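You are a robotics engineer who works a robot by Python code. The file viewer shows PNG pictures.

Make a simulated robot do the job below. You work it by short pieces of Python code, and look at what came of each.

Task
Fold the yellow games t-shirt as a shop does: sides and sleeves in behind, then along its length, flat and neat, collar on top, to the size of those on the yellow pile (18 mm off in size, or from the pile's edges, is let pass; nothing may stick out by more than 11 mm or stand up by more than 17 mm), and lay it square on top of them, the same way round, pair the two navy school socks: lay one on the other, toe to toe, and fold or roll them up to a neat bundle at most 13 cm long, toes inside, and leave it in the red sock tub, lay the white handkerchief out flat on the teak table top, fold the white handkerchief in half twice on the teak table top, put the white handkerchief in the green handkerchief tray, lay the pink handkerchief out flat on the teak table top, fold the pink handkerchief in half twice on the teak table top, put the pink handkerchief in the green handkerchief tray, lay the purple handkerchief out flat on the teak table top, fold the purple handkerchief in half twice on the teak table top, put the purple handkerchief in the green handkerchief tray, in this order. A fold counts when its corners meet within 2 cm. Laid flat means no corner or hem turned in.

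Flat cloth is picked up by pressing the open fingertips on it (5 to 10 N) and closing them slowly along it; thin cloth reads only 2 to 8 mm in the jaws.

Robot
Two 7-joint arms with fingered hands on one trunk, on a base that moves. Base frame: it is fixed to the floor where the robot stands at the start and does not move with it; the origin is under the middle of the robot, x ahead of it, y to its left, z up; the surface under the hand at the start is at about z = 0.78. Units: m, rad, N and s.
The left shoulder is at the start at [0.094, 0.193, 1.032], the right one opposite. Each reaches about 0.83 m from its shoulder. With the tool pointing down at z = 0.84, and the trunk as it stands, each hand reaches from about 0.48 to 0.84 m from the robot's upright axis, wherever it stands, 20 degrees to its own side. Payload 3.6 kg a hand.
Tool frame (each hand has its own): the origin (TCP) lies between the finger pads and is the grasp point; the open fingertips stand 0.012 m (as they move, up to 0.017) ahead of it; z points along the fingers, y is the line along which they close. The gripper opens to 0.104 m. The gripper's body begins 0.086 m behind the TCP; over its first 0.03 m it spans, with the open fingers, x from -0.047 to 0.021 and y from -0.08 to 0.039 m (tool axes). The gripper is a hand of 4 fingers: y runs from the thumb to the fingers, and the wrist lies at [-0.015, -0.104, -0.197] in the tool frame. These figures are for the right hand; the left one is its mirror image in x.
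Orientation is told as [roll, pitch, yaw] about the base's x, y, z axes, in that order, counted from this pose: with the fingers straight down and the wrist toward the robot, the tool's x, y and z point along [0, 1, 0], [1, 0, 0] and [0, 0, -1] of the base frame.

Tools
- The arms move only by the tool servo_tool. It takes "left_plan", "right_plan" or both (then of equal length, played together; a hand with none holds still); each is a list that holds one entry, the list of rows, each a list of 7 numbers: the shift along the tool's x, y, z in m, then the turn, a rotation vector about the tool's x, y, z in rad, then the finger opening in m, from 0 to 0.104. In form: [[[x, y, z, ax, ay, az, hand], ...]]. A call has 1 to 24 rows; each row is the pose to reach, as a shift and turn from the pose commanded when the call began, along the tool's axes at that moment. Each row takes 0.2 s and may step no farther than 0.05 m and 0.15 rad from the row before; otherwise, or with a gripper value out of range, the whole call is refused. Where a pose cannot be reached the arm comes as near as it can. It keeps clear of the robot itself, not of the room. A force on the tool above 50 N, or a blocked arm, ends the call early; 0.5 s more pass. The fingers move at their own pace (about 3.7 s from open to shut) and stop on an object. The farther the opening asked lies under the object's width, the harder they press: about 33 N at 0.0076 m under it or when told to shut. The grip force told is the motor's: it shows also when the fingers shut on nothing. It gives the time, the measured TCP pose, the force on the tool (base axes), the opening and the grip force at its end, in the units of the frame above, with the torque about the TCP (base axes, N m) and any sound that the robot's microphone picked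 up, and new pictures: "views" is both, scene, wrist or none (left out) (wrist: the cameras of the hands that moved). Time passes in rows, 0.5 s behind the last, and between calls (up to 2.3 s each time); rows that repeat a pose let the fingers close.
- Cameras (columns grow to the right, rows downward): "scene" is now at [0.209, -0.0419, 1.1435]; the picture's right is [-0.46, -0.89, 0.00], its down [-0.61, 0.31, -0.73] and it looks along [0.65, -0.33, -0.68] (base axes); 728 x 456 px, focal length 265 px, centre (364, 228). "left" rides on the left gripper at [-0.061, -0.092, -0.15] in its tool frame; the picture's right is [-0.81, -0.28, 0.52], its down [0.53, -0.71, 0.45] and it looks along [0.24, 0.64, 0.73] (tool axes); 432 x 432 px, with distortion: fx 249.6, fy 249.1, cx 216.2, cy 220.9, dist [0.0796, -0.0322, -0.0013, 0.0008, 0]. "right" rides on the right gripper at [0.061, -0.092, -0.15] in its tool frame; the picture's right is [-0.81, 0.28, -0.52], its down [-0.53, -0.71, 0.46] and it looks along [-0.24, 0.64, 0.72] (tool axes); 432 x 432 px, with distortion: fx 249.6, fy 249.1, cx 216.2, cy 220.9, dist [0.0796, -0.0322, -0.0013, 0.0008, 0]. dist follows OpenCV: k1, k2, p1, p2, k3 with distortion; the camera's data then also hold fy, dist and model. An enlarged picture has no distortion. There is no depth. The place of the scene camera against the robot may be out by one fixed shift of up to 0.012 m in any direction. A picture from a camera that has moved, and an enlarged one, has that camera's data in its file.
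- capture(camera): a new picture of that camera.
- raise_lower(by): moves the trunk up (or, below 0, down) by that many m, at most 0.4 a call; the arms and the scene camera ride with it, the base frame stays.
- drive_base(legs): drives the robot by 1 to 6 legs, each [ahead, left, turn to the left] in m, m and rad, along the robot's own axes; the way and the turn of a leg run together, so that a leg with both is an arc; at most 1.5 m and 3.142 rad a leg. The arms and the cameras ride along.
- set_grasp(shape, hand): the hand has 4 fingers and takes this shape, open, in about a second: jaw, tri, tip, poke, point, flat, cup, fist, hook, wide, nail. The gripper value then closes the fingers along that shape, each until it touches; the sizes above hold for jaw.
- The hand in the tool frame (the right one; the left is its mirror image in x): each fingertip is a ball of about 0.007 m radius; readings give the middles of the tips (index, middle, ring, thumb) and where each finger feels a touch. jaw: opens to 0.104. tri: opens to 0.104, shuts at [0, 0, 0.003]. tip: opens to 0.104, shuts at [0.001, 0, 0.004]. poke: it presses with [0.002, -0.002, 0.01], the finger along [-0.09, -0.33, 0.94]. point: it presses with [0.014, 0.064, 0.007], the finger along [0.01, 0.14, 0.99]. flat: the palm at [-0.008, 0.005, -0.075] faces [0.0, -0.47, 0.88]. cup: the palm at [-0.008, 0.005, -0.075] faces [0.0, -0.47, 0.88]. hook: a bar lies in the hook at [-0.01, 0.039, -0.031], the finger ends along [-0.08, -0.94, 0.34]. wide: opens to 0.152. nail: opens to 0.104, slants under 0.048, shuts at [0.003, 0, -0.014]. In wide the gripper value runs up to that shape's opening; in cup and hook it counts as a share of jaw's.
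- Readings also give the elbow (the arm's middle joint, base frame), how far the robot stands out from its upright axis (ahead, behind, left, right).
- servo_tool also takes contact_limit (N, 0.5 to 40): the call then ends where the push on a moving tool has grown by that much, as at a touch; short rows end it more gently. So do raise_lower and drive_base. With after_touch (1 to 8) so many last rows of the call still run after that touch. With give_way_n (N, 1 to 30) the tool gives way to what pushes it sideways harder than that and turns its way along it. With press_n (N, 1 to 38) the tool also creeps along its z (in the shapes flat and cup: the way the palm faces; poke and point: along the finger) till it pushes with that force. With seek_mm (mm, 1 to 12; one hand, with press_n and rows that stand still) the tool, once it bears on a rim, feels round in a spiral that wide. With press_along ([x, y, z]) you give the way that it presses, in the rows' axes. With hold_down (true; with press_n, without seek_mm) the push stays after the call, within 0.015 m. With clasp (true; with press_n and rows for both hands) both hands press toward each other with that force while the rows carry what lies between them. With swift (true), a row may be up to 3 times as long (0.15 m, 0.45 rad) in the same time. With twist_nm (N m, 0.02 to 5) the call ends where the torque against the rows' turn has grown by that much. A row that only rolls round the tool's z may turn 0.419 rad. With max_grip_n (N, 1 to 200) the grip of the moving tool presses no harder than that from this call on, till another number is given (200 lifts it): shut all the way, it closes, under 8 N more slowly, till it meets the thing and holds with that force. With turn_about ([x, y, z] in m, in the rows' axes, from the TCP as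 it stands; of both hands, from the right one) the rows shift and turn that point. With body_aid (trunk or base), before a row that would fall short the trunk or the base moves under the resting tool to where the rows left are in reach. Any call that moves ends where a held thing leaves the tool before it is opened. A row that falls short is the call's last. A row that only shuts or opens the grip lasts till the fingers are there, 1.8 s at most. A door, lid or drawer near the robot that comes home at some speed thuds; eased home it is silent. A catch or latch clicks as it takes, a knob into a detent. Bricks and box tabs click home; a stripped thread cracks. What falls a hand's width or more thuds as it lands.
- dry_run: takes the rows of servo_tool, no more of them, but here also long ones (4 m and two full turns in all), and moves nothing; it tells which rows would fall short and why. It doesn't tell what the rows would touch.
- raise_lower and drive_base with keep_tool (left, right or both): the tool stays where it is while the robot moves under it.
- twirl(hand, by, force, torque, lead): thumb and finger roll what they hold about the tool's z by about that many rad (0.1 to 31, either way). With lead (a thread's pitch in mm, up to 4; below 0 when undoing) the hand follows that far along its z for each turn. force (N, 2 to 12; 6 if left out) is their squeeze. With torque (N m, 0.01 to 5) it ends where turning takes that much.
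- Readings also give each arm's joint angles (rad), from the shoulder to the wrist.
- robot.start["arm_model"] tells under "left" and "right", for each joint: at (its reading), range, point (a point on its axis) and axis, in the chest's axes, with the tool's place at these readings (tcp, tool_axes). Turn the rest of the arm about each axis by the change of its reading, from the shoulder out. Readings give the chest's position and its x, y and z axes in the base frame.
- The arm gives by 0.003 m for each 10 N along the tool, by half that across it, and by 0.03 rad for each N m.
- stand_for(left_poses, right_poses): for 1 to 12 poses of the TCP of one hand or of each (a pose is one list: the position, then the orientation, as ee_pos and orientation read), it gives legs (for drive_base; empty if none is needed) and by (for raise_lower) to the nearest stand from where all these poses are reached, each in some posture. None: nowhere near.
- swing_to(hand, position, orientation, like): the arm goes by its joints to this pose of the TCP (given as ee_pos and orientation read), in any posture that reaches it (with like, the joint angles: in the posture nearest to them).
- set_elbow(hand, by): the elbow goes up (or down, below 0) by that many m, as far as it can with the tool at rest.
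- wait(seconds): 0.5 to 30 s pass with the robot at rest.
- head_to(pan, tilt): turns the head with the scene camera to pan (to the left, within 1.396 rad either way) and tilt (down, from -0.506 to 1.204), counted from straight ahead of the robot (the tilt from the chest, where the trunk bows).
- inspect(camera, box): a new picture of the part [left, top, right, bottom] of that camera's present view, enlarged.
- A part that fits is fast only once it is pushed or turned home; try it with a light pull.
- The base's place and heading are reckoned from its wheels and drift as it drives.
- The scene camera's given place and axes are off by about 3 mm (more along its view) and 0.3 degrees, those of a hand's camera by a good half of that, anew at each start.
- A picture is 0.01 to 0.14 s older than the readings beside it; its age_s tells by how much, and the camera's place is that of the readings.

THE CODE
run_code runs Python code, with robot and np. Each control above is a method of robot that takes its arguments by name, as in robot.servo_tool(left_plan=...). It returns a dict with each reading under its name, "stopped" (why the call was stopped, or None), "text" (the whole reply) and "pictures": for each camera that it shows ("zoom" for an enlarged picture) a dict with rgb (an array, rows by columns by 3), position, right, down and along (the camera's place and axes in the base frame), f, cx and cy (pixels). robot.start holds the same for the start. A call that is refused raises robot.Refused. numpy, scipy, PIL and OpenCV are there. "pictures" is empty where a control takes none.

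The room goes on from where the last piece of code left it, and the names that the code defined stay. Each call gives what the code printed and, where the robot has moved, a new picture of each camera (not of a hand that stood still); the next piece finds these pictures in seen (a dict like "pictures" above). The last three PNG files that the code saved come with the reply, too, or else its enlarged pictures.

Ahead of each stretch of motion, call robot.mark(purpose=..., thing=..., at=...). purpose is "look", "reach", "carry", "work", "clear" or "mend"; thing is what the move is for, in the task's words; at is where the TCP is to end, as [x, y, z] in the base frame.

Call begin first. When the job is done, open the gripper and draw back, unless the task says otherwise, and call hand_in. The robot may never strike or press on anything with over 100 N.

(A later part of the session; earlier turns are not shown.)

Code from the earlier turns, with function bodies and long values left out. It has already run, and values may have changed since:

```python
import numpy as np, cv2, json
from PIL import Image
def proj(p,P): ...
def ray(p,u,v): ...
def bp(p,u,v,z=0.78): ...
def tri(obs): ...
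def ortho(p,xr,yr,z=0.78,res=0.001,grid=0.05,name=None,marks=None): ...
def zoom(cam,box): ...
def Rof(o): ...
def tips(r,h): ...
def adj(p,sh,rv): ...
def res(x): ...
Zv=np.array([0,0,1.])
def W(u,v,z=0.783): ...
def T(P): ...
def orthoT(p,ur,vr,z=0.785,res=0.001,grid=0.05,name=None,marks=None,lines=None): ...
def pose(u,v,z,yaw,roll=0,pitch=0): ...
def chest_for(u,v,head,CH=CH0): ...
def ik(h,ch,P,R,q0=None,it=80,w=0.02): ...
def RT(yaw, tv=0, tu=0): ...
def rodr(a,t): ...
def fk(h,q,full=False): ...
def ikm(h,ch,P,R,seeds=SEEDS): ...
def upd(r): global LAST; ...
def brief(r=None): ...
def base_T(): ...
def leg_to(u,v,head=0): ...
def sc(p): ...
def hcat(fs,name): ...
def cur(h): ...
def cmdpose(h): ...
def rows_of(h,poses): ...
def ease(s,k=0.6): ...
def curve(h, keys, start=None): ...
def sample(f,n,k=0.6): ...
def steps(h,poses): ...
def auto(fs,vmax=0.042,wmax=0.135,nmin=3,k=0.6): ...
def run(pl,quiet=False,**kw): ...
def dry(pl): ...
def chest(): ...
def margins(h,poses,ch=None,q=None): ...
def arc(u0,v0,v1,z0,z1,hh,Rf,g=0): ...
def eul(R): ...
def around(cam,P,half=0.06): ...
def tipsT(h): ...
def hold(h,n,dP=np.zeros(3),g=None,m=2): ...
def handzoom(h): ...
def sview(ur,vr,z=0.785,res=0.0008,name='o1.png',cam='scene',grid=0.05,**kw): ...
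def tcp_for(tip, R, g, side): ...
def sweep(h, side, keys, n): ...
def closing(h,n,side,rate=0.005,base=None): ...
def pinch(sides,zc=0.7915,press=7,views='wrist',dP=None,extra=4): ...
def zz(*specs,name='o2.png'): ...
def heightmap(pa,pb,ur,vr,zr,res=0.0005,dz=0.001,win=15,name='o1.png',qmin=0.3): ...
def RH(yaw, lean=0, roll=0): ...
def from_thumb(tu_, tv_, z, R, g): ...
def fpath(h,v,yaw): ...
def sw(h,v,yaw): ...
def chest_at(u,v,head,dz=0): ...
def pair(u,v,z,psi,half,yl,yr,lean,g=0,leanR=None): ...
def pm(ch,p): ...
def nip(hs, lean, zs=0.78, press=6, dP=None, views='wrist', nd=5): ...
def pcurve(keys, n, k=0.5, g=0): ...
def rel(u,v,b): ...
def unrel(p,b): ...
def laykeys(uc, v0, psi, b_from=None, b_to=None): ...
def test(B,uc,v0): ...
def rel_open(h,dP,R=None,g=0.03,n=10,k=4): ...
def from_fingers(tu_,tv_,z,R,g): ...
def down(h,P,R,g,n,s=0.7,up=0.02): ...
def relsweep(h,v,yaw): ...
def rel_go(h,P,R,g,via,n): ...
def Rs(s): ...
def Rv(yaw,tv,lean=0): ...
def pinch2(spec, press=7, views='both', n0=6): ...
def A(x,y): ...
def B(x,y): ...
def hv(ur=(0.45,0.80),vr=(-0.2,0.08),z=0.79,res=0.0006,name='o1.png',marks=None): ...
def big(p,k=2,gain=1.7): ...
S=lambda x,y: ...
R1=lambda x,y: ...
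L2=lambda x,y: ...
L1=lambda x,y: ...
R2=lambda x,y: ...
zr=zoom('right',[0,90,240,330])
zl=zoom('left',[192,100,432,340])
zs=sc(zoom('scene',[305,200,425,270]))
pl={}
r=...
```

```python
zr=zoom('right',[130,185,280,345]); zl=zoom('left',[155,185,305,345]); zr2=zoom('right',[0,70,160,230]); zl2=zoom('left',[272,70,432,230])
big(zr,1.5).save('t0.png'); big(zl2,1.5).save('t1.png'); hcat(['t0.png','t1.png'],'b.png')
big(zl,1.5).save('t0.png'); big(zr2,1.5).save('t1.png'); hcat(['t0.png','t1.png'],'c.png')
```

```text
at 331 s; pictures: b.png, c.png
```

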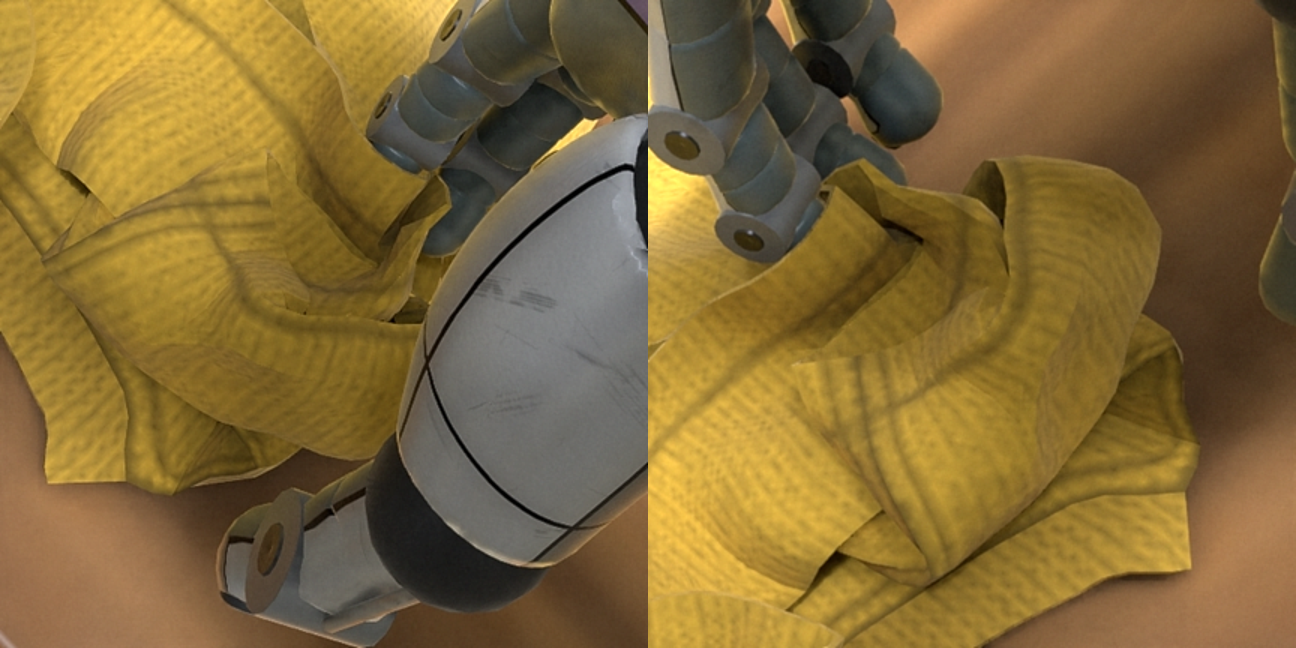

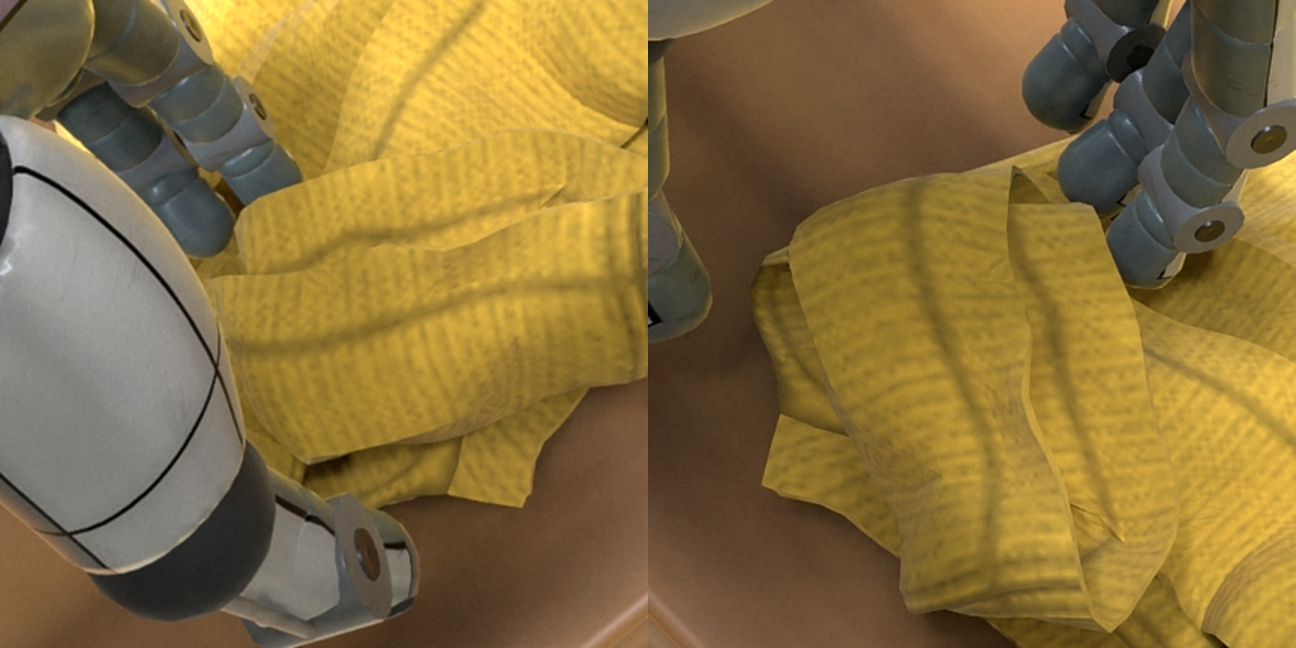

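```python
pl={}
for h,yaw,(uf,vf,zf) in (('left',-12,(0.540,-0.008,0.816)),('right',18,(0.545,-0.130,0.816))):
    P,R=cur(h); g=0.062; t0=P+R@np.array([0,(g+0.014)/2,0.0035])
    f=curve(h,[(0.3,t0*0.7+W(uf,vf,zf)*0.3+Zv*(zf-t0[2])*0.6,RH(yaw,0),0.040),(0.8,W(uf,vf,zf),RH(yaw,0),0.0),(1,W(uf,vf,zf),RH(yaw,0),0.0)],start=(t0,R,g))
    rows=[]
    for i in range(16):
        p,R_,g_=f((i+1)/16); rows.append((tcp_for(p,R_,max(g_,0.004),1),R_,g_ if g_>0.0125 else 0.0))
    pl[h]=rows
robot.mark(purpose='reach',thing='yellow games t-shirt',at=list(pl['right'][-1][0]))
r=run(pl,views='both')
zz(('right',[0,80,310,390]),('left',[122,80,432,390]))
print(np.round(tipsT('left'),4),np.round(tipsT('right'),4))
```

```text
t 334.4 stopped None
  left T [ 0.5315 -0.0062  0.8193] ori [  0.    0.  -11.9] F [-0.5, -0.3, 0.3] open 0.007 grip 32.8 q [2.072, 0.716, -1.806, 2.091, 0.737, -1.173, 1.398]
  right T [ 0.5365 -0.132   0.8199] ori [-0.2 -0.1 18.3] F [-0.6, -0.3, 0.2] open 0.0079 grip 32.8 q [1.892, 0.721, -1.587, 2.054, 0.738, -1.196, 1.155]
  > left joints allow a turn about the tool's z of: [3.84, -1.92]
  > right joints allow a turn about the tool's z of: [2.094, -3.665]
  err left [ 0.0003 -0.0001 -0.0002] 0.002
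  err right [0.     0.0008 0.0004] 0.007
[[ 0.5443 -0.0135  0.8149]
 [ 0.5458  0.0032  0.8157]
 [ 0.5451  0.0194  0.8192]
 [ 0.5302 -0.0054  0.8203]] [[ 0.5486 -0.1213  0.815 ]
 [ 0.5501 -0.1382  0.8179]
 [ 0.5522 -0.1565  0.8199]
 [ 0.5361 -0.1273  0.8208]]
at 335 s; pictures: scene, right, left, o2.png
```

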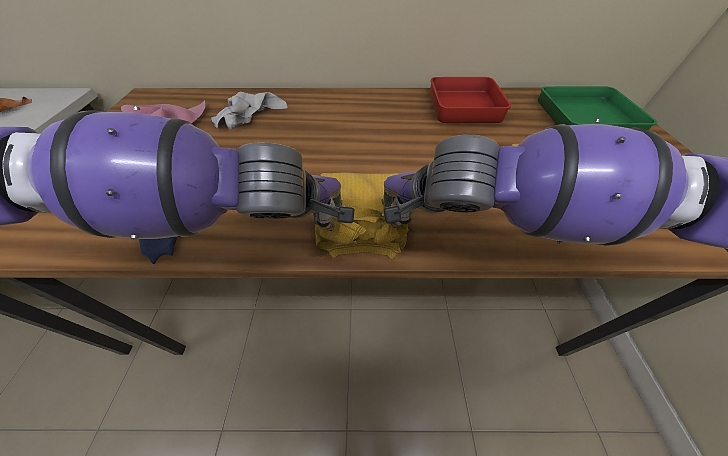

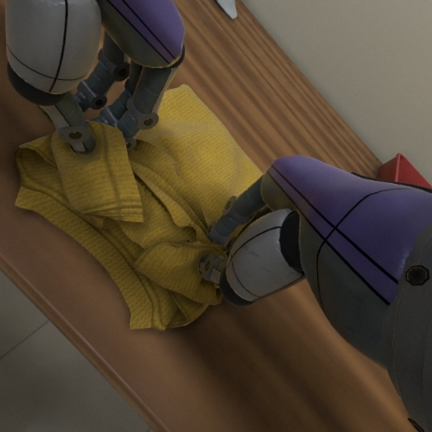

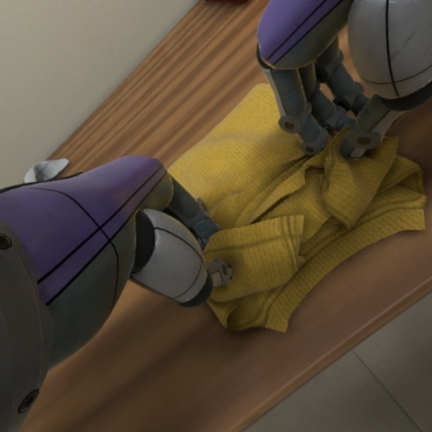

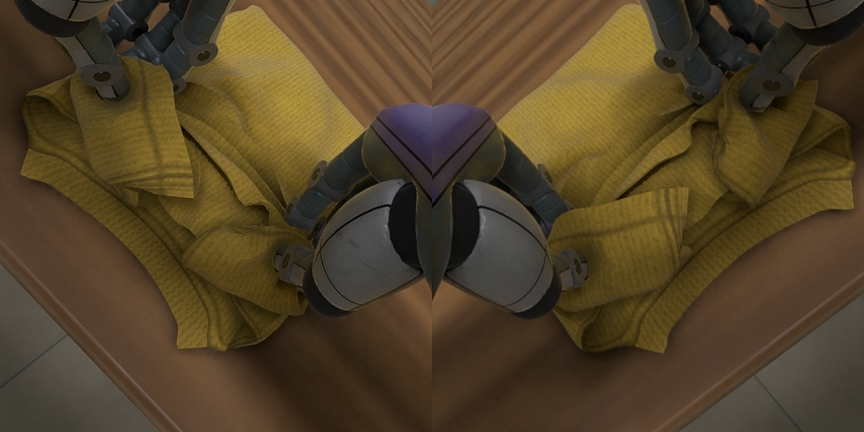

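```python
k1=pair(0.548,-0.068,0.875,2.5,0.065,-14,16,2); k2=pair(0.60,-0.064,0.945,3,0.067,-16,16,3); k3=pair(0.675,-0.058,0.985,4,0.068,-16,16,0)
pl=pcurve([(0.28,k1),(0.65,k2),(1,k3)],10,0.4)
print([steps(h,p) for h,p in pl.items()])
r=dry(pl)
if r['text'].startswith('every'):
    robot.mark(purpose='mend',thing='yellow games t-shirt',at=list(pl['right'][-1][0]))
    r=run(pl,views='both')
    z=zoom('scene',[270,70,460,275]); Image.fromarray(z['rgb']).save('o3.png')
    zz(('right',[0,0,432,432]),('left',[0,0,432,432]))
```

```text
[(np.float64(0.029967113990670726), np.float64(0.016438614583110914)), (np.float64(0.030159343996027717), np.float64(0.01643861458311082))]
every row is in reach
left fingertips at the last pose, as now bent (base frame): [[0.657, -0.184, 0.979], [0.665, -0.166, 0.981], [0.666, -0.15, 0.985], [0.647, -0.172, 0.985]]
right fingertips at the last pose, as now bent (base frame): [[0.636, -0.297, 0.98], [0.63, -0.315, 0.983], [0.629, -0.332, 0.985], [0.622, -0.301, 0.986]]
t 338.0 stopped None
  left T [0.6701 0.0102 0.9846] ori [  0.    0.2 -12. ] F [-0.3, -0.4, 0.0] open 0.0041 grip 33.1 q [2.32, 0.565, -1.616, 1.497, 1.278, -1.166, 0.805]
  right T [ 0.6796 -0.1263  0.9845] ori [ 0.3 -0.1 19.7] F [-0.5, -0.1, 0.1] open 0.0068 grip 33.0 q [2.187, 0.476, -1.419, 1.396, 1.232, -1.21, 0.614]
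  > left joints allow a turn about the tool's z of: [1.396, -1.571]
  > right joints allow a turn about the tool's z of: [1.396, -1.222]
  err left [-0.0001  0.0004 -0.0004] 0.004
  err right [-0.0001 -0.0005 -0.0005] 0.007
at 339 s; pictures: scene, right, left, o3.png, o2.png
```

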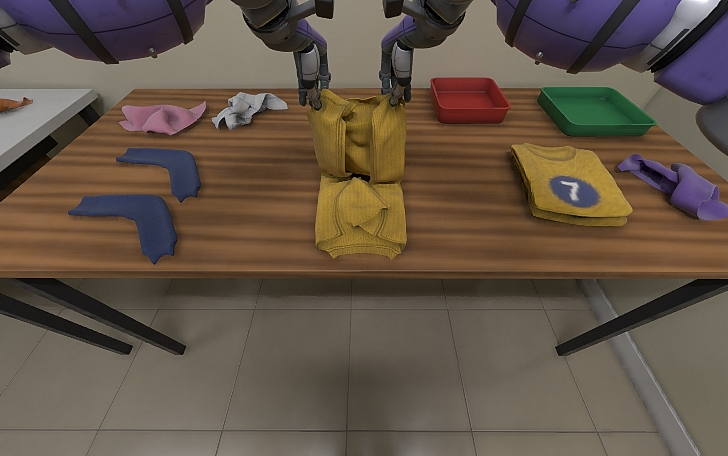

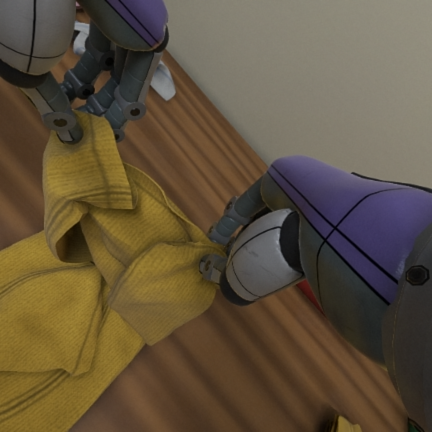

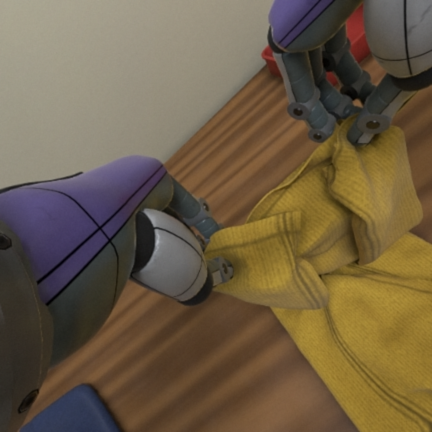

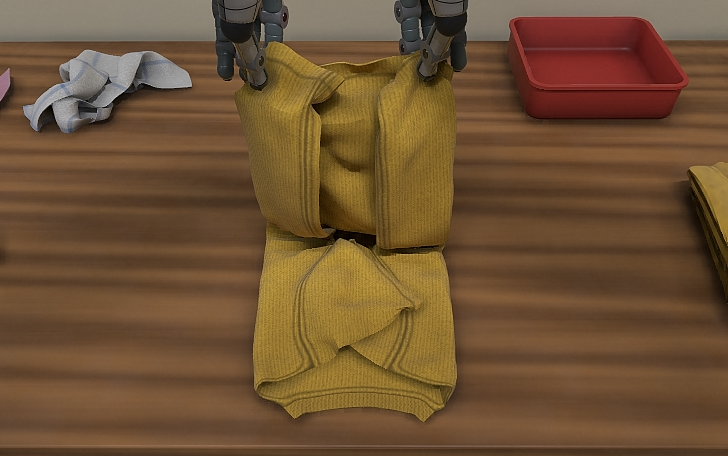

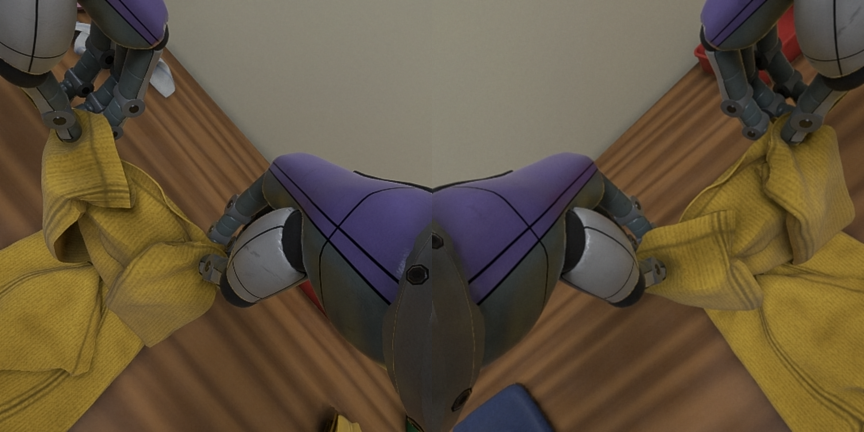

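```python
k1=pair(0.735,-0.054,1.008,4,0.069,-16,16,6); k2=pair(0.79,-0.05,0.972,4,0.069,-16,16,12); 
pl=pcurve([(0.5,k1),(1,k2)],7,0.5)
print([steps(h,p) for h,p in pl.items()])
r=dry(pl)
if r['text'].startswith('every'):
    robot.mark(purpose='work',thing='yellow games t-shirt',at=list(pl['right'][-1][0]))
    r=run(pl,views='both')
    z=zoom('scene',[270,70,460,275]); Image.fromarray(z['rgb']).save('o3.png')
    zz(('right',[0,0,432,432]),('left',[0,0,432,432]))
    z=sview((0.44,0.9),(-0.22,0.10),res=0.0006,name='o1.png',grid=0.02)
```

```text
[(np.float64(0.0213729582209184), np.float64(0.038993094554662516)), (np.float64(0.021374713902574644), np.float64(0.0379157617520046))]
every row is in reach
left fingertips at the last pose, as now bent (base frame): [[0.771, -0.207, 0.97], [0.778, -0.188, 0.971], [0.779, -0.172, 0.973], [0.76, -0.195, 0.972]]
right fingertips at the last pose, as now bent (base frame): [[0.749, -0.32, 0.97], [0.743, -0.338, 0.972], [0.742, -0.355, 0.973], [0.735, -0.324, 0.973]]
t 340.4 stopped None
  left T [0.7855 0.0181 0.972 ] ori [  0.3 -11.9 -12.2] F [-0.4, -0.8, 0.0] open 0.0037 grip 32.4 q [2.215, 0.4, -1.6, 1.045, 1.197, -0.855, 0.592]
  right T [ 0.7955 -0.1187  0.9723] ori [ -0.2 -11.9  20.4] F [-0.6, 0.1, 0.2] open 0.0038 grip 33.3 q [2.112, 0.246, -1.353, 0.845, 1.189, -0.888, 0.293]
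  > left joints allow a turn about the tool's z of: [0.698, -1.222]
  > right joints allow a turn about the tool's z of: [1.047, -0.349]
  err left [ 0.0003 -0.0007  0.    ] 0.006
  err right [0.0007 0.0001 0.0003] 0.007
at 342 s; pictures: scene, right, left, o3.png, o2.png, o1.png
```

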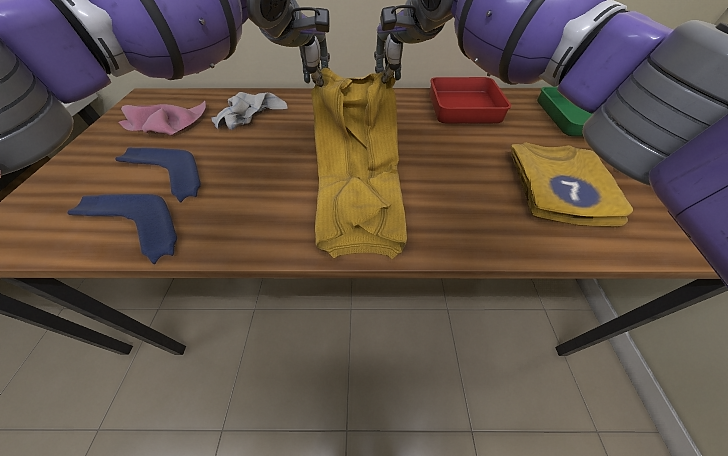

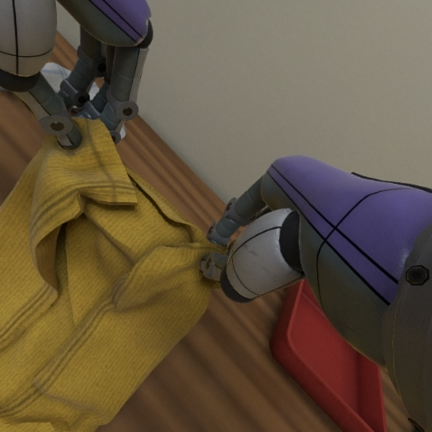

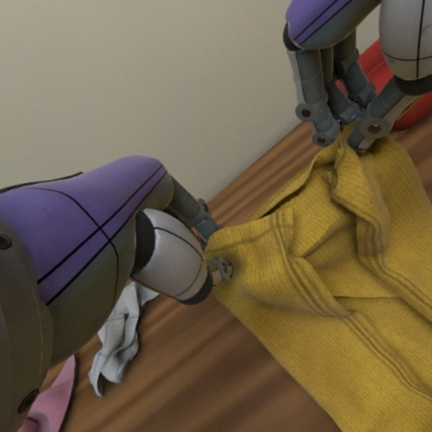

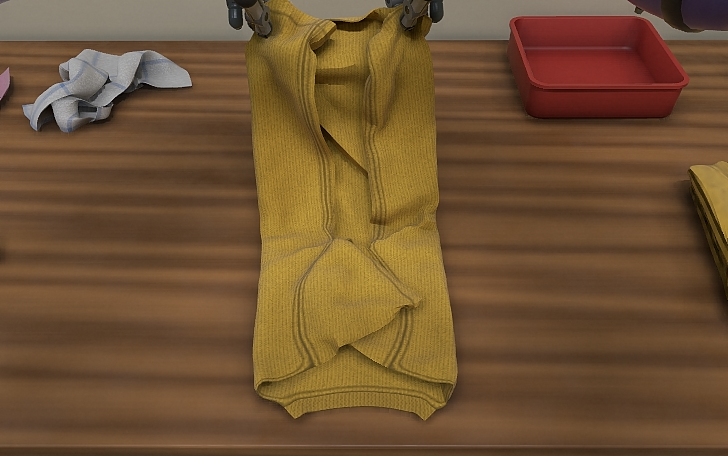

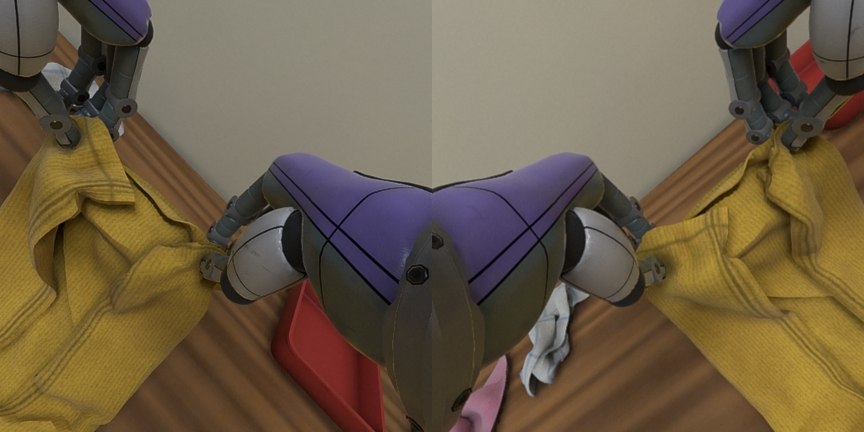

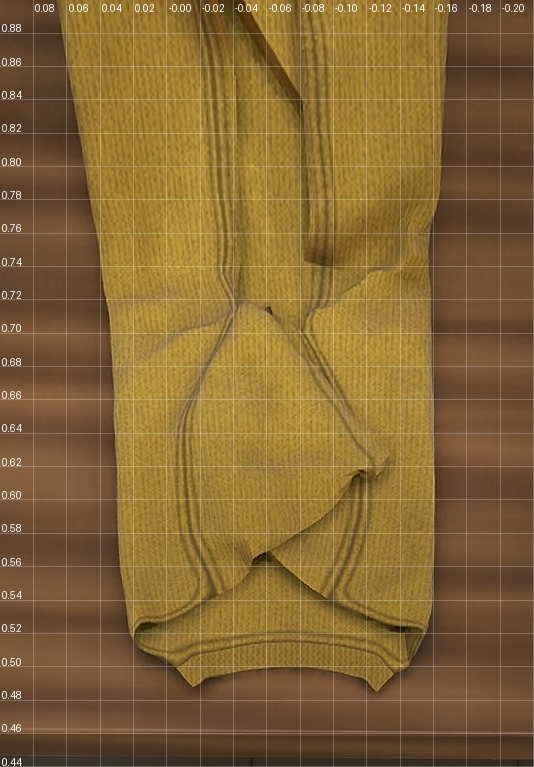

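```python
k1=pair(0.735,-0.056,0.972,3,0.070,-16,16,20)
pl=pcurve([(1,k1)],4,0.3)
robot.mark(purpose='work',thing='yellow games t-shirt',at=list(W(0.532,-0.14,0.82)))
r=run(pl,quiet=True)
r=upd(robot.drive_base(legs=[[-0.10,-0.004,0]])); print(base_T())
k1=pair(0.585,-0.064,0.915,2,0.072,-16,16,34); k2=pair(0.548,-0.067,0.845,1.5,0.073,-15,15,45)
pl=pcurve([(0.5,k1),(1,k2)],8,0.4)
r=dry(pl)
if r['text'].startswith('every'):
    r=run(pl,views='both')
    hv(z=0.795)
    z=zoom('scene',[300,130,430,225]); Image.fromarray(z['rgb']).save('o3.png')
    zz(('right',[0,60,330,390]),('left',[102,60,432,390]))
```

```text
(np.float64(-0.07497616109170213), np.float64(-0.07803726845521397), np.float64(-0.3855224841499698))
every row is in reach
left fingertips at the last pose, as now bent (base frame): [[0.536, -0.155, 0.851], [0.541, -0.135, 0.849], [0.544, -0.119, 0.848], [0.527, -0.143, 0.846]]
right fingertips at the last pose, as now bent (base frame): [[0.507, -0.276, 0.852], [0.497, -0.295, 0.847], [0.496, -0.311, 0.847], [0.494, -0.28, 0.847]]
t 346.8 stopped None
  left T [0.5457 0.0056 0.8449] ori [  0.1 -45.  -13.8] F [-0.2, -0.5, 0.0] open 0.0028 grip 32.8 q [1.613, 0.805, -1.574, 1.929, -0.469, -0.93, 1.742]
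  right T [ 0.5493 -0.1399  0.8447] ori [ -0.4 -45.   16.6] F [-0.3, 0.2, -0.1] open 0.0029 grip 33.3 q [1.412, 0.731, -1.307, 1.892, -0.442, -0.819, 1.524]
  > left joints allow a turn about the tool's z of: [5.411, -2.967]
  > right joints allow a turn about the tool's z of: [2.967, -5.411]
  err left [-0.0004 -0.0004 -0.0001] 0.004
  err right [-0.0006  0.     -0.0003] 0.006
at 349 s; pictures: scene, right, left, o1.png, o3.png, o2.png
```

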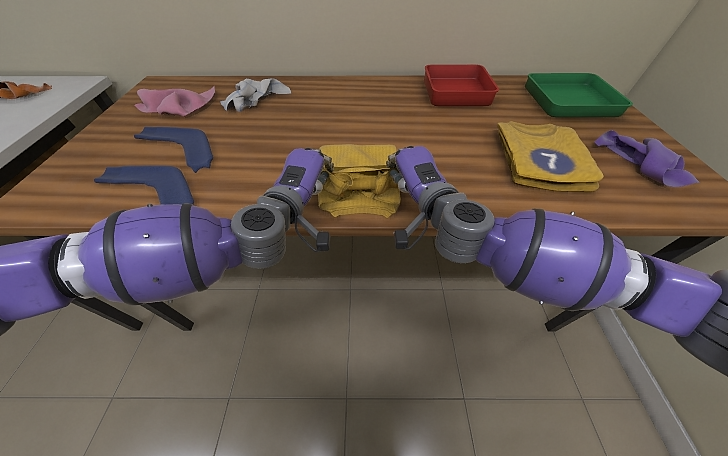

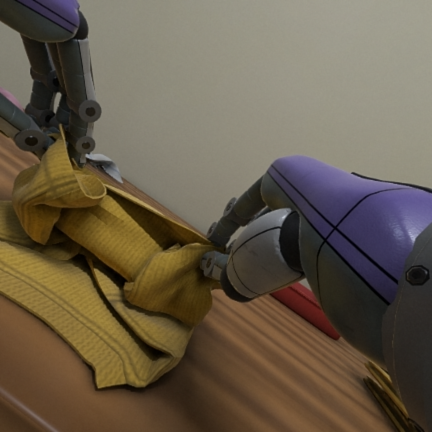

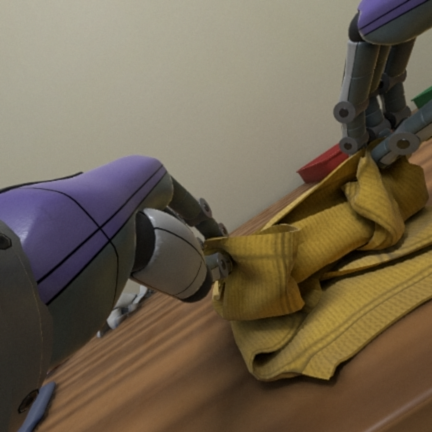

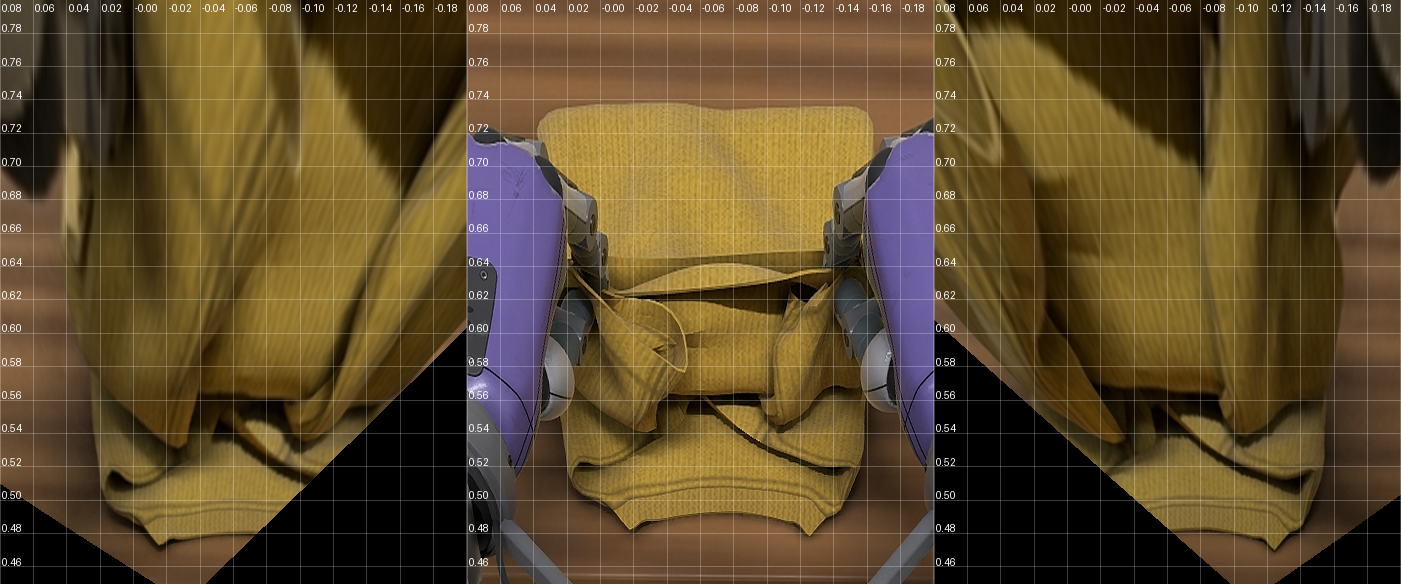

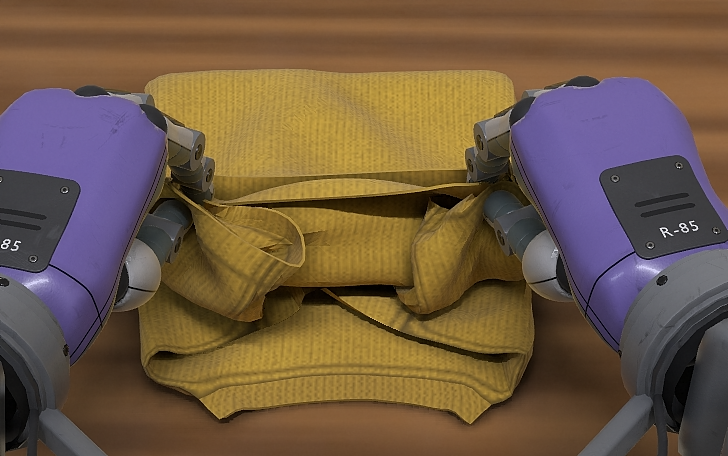

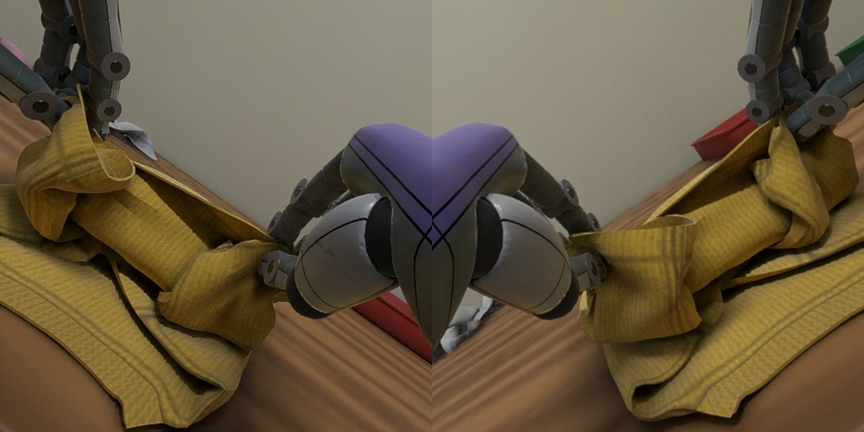

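```python
z=sview((0.52,0.88),(-0.68,-0.36),z=0.822,res=0.0005,name='o1.png',grid=0.02)
big(zoom('scene',[490,112,610,197]),1.6,1.4).save('o3.png')
```

```text
at 352 s; pictures: o1.png, o3.png
```

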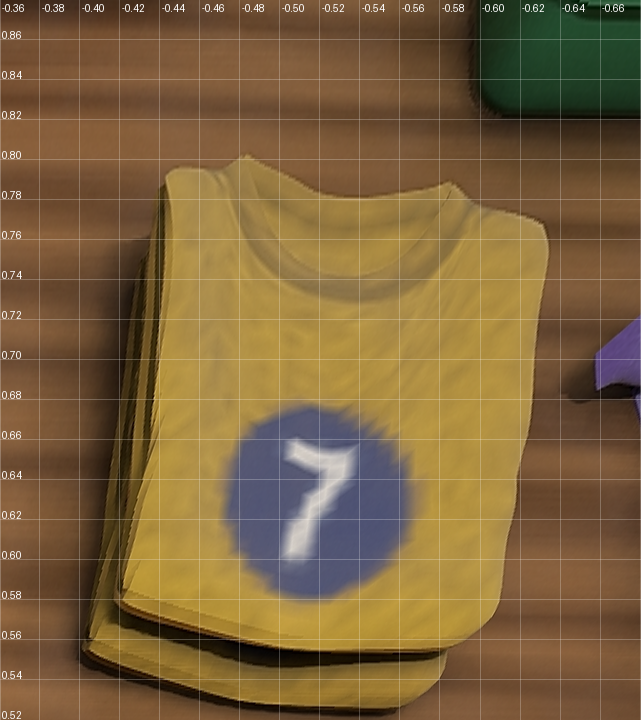

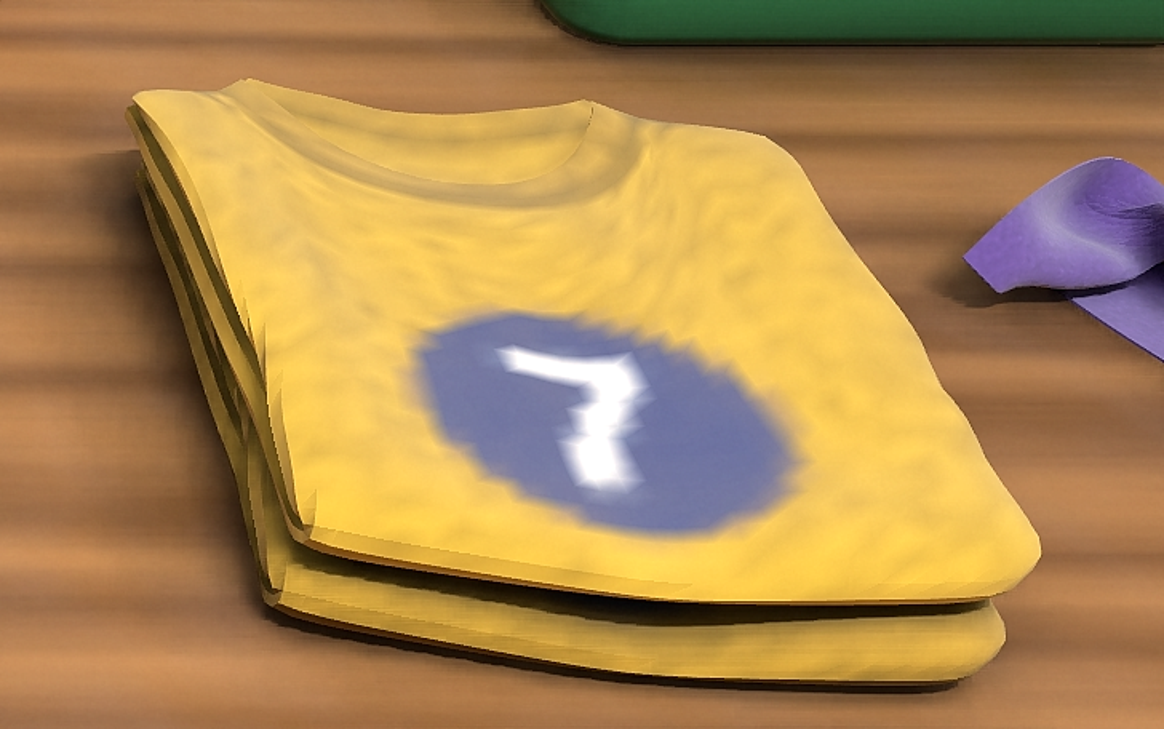

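```python
k1=pair(0.532,-0.067,0.834,1.5,0.074,-15,15,49); k2=pair(0.524,-0.067,0.817,1.5,0.075,-15,15,53)
pl=pcurve([(0.5,k1),(1,k2)],5,0.4)
r=dry(pl)
if r['text'].startswith('every'):
    r=run(pl,views='both',contact_limit=6)
    z=sview((0.44,0.8),(-0.22,0.10),z=0.795,res=0.0006,name='o1.png',grid=0.02)
    z=zoom('scene',[300,130,430,225]); Image.fromarray(z['rgb']).save('o3.png')
    zz(('right',[0,60,330,390]),('left',[102,60,432,390]))
```

```text
every row is in reach
left fingertips at the last pose, as now bent (base frame): [[0.514, -0.146, 0.825], [0.518, -0.126, 0.822], [0.521, -0.11, 0.821], [0.506, -0.135, 0.82]]
right fingertips at the last pose, as now bent (base frame): [[0.484, -0.271, 0.826], [0.474, -0.29, 0.821], [0.472, -0.306, 0.82], [0.47, -0.275, 0.82]]
t 357.1 stopped None
  left T [0.5216 0.0078 0.8168] ori [  0.  -52.6 -13.4] F [0.2, -0.7, -0.1] open 0.0025 grip 33.1 q [1.456, 0.798, -1.592, 1.894, -0.827, -1.002, 1.932]
  right T [ 0.5272 -0.1423  0.8167] ori [  0.3 -52.7  16.6] F [-0.3, 0.6, -0.2] open 0.0028 grip 33.5 q [1.21, 0.723, -1.25, 1.85, -0.86, -0.777, 1.759]
  > left joints allow a turn about the tool's z of: [5.236, -3.316]
  > right joints allow a turn about the tool's z of: [3.316, -5.236]
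  err left [-0.0004 -0.0002 -0.0002] 0.007
  err right [ 0.0012 -0.0003 -0.0003] 0.008
at 358 s; pictures: scene, right, left, o1.png, o3.png, o2.png
```

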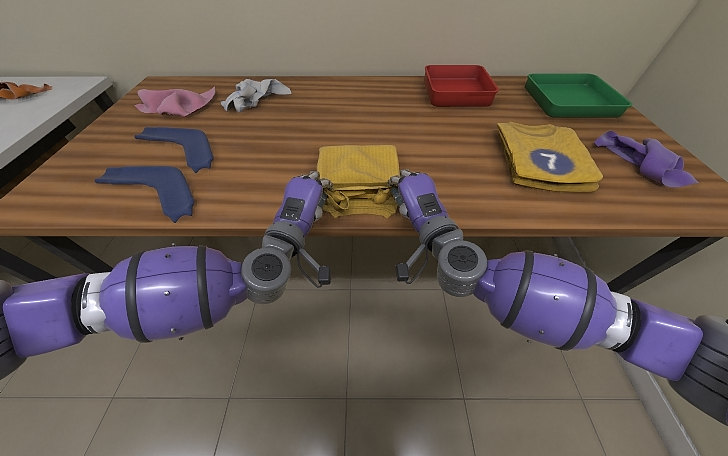

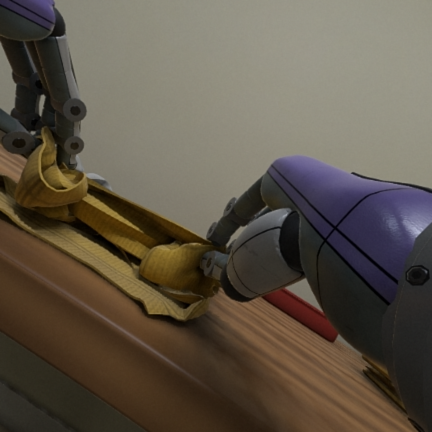

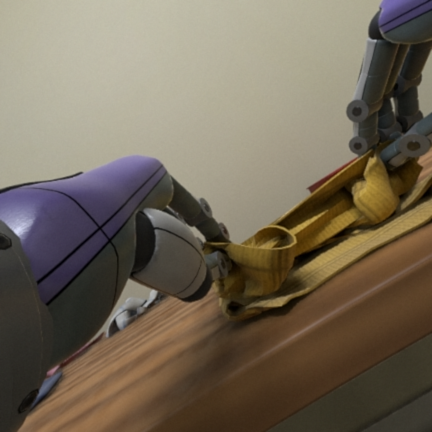

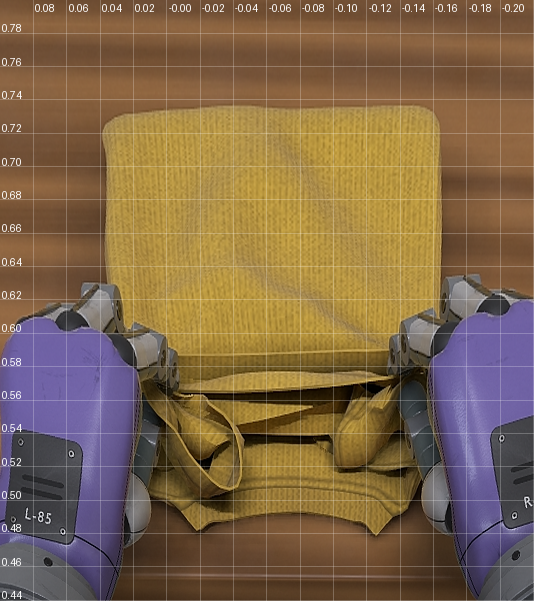

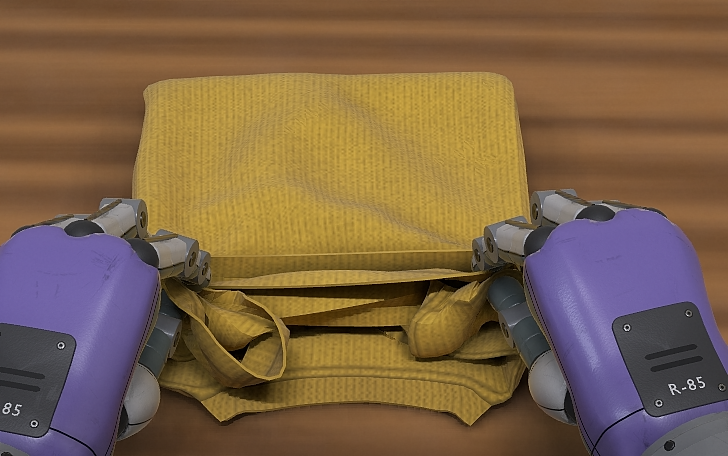

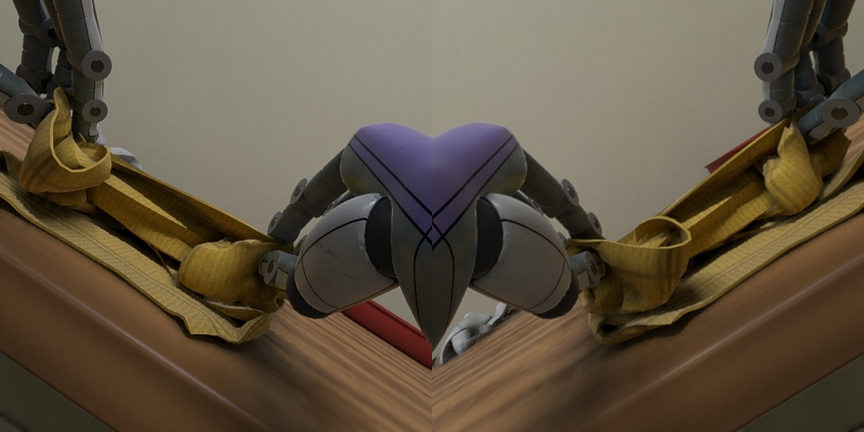

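```python
pl={}
for h,yaw in (('left',-13.5),('right',16.5)):
    P,R=cur(h); t0=P+R@np.array([0,0.0085,0.0035]); u0,v0,z0=T(t0); print(h,u0,v0,z0)
    f=curve(h,[(0.3,W(u0-0.002,v0,z0+0.004),RH(yaw,34),0.024),(0.6,W(u0-0.012,v0,0.819),RH(yaw,12),0.042),(1,W(0.497,v0,0.810),RH(yaw,0),0.05)],start=(t0,R,0.003))
    rows=[]
    for i in range(15):
        p,R_,g_=f((i+1)/15); rows.append((tcp_for(p,R_,g_,1),R_,max(g_,0.013)))
    pl[h]=rows; print(h,steps(h,rows),np.round([T(p+R_@np.array([0,-(g_+0.014)/2,0.0035])) for p,R_,g_ in rows[1::2]],3))
r=dry(pl)
if r['text'].startswith('every'):
    robot.mark(purpose='work',thing='yellow games t-shirt',at=list(pl['right'][-1][0]))
    r=run(pl,views='both')
    hv(z=0.795)
    z=zoom('scene',[300,130,430,235]); Image.fromarray(z['rgb']).save('o3.png')
    zz(('right',[0,60,330,390]),('left',[102,60,432,390]))
```

```text
left 0.5293554298637038 0.005922331118012735 0.8214263657941492
left (np.float64(0.004997573159873809), np.float64(0.0853272078752784)) [[0.51  0.01  0.806]
 [0.5   0.013 0.804]
 [0.487 0.015 0.805]
 [0.472 0.018 0.806]
 [0.46  0.019 0.808]
 [0.45  0.02  0.808]
 [0.44  0.021 0.809]]
right 0.5347790775977458 -0.1399918782275547 0.8213422697266336
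right (np.float64(0.00587522159213806), np.float64(0.08532720787527838)) [[ 0.516 -0.145  0.806]
 [ 0.506 -0.148  0.804]
 [ 0.493 -0.151  0.804]
 [ 0.478 -0.154  0.806]
 [ 0.465 -0.156  0.808]
 [ 0.455 -0.157  0.808]
 [ 0.442 -0.158  0.809]]
every row is in reach
left fingertips at the last pose, as now bent (base frame): [[0.462, -0.127, 0.807], [0.467, -0.106, 0.81], [0.471, -0.091, 0.813], [0.456, -0.116, 0.815]]
right fingertips at the last pose, as now bent (base frame): [[0.425, -0.261, 0.807], [0.415, -0.28, 0.812], [0.413, -0.296, 0.813], [0.412, -0.265, 0.815]]
t 363.7 stopped None
  left T [0.4666 0.014  0.8137] ori [ -0.1  -0.6 -13.4] F [0.1, -0.4, 0.0] open 0.0491 grip 0.1 q [1.953, 0.777, -1.669, 1.984, 0.749, -1.107, 1.192]
  right T [ 0.4664 -0.1488  0.8134] ori [ 0.1 -0.2 16.3] F [-0.2, -0.1, 0.3] open 0.0494 grip 0.1 q [1.754, 0.712, -1.419, 1.953, 0.724, -1.21, 1.028]
  > left joints allow a turn about the tool's z of: [3.491, -2.269]
  > right joints allow a turn about the tool's z of: [2.269, -3.491]
  err left [0.0007 0.0006 0.0002] 0.01
  err right [ 0.0001  0.0003 -0.0001] 0.005
at 364 s; pictures: scene, right, left, o1.png, o3.png, o2.png
```

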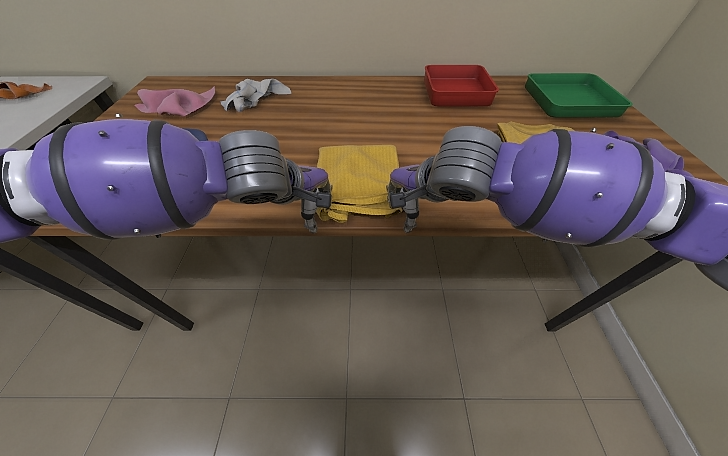

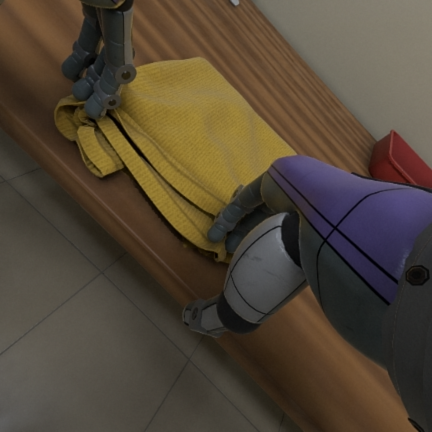

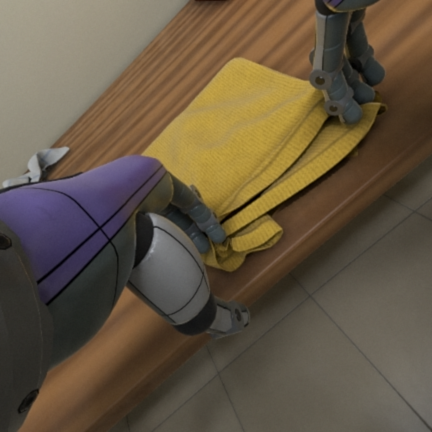

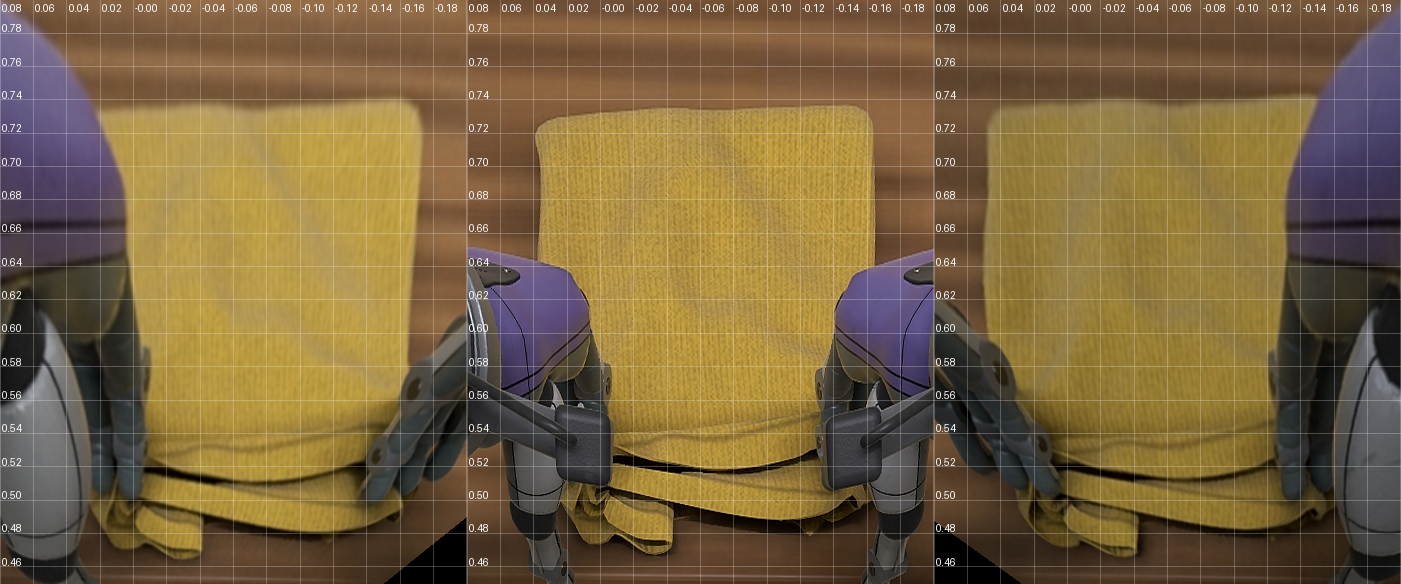

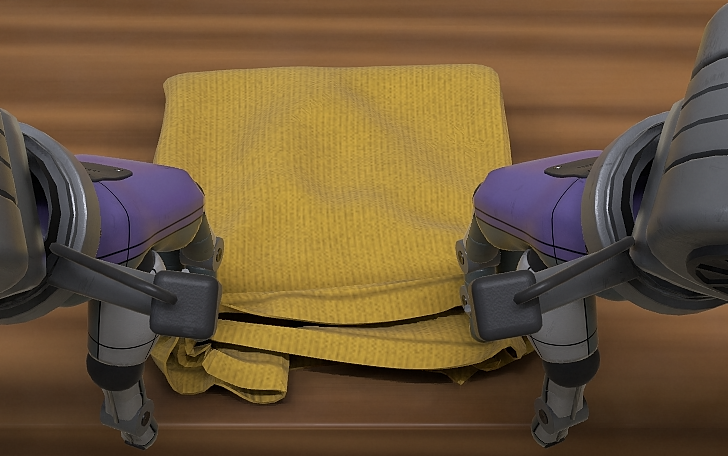

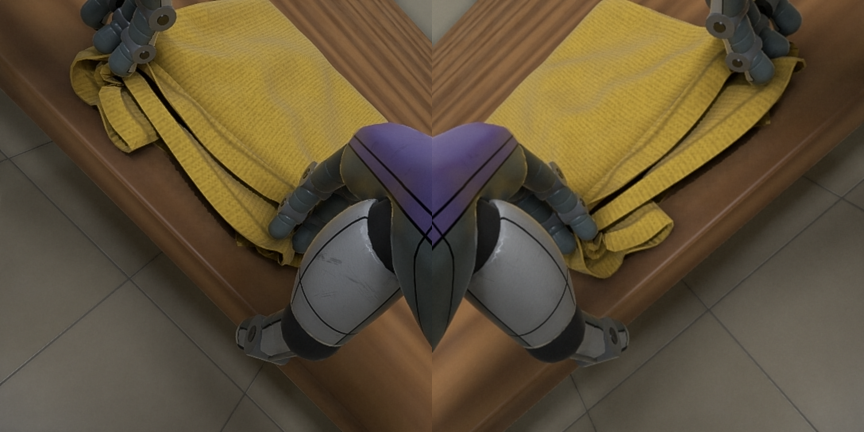

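```python
zr=zoom('right',[150,175,270,295]); zl=zoom('left',[180,180,300,300]); zr2=zoom('right',[35,75,155,195]); zl2=zoom('left',[290,65,410,185])
big(zr,1.5).save('t0.png'); big(zl2,1.5).save('t1.png'); hcat(['t0.png','t1.png'],'b.png')
big(zl,1.5).save('t0.png'); big(zr2,1.5).save('t1.png'); hcat(['t0.png','t1.png'],'c.png')
zs=sc(zoom('scene',[308,175,412,232])); big(zs).save('a.png')
```

```text
at 364 s; pictures: b.png, c.png, a.png
```

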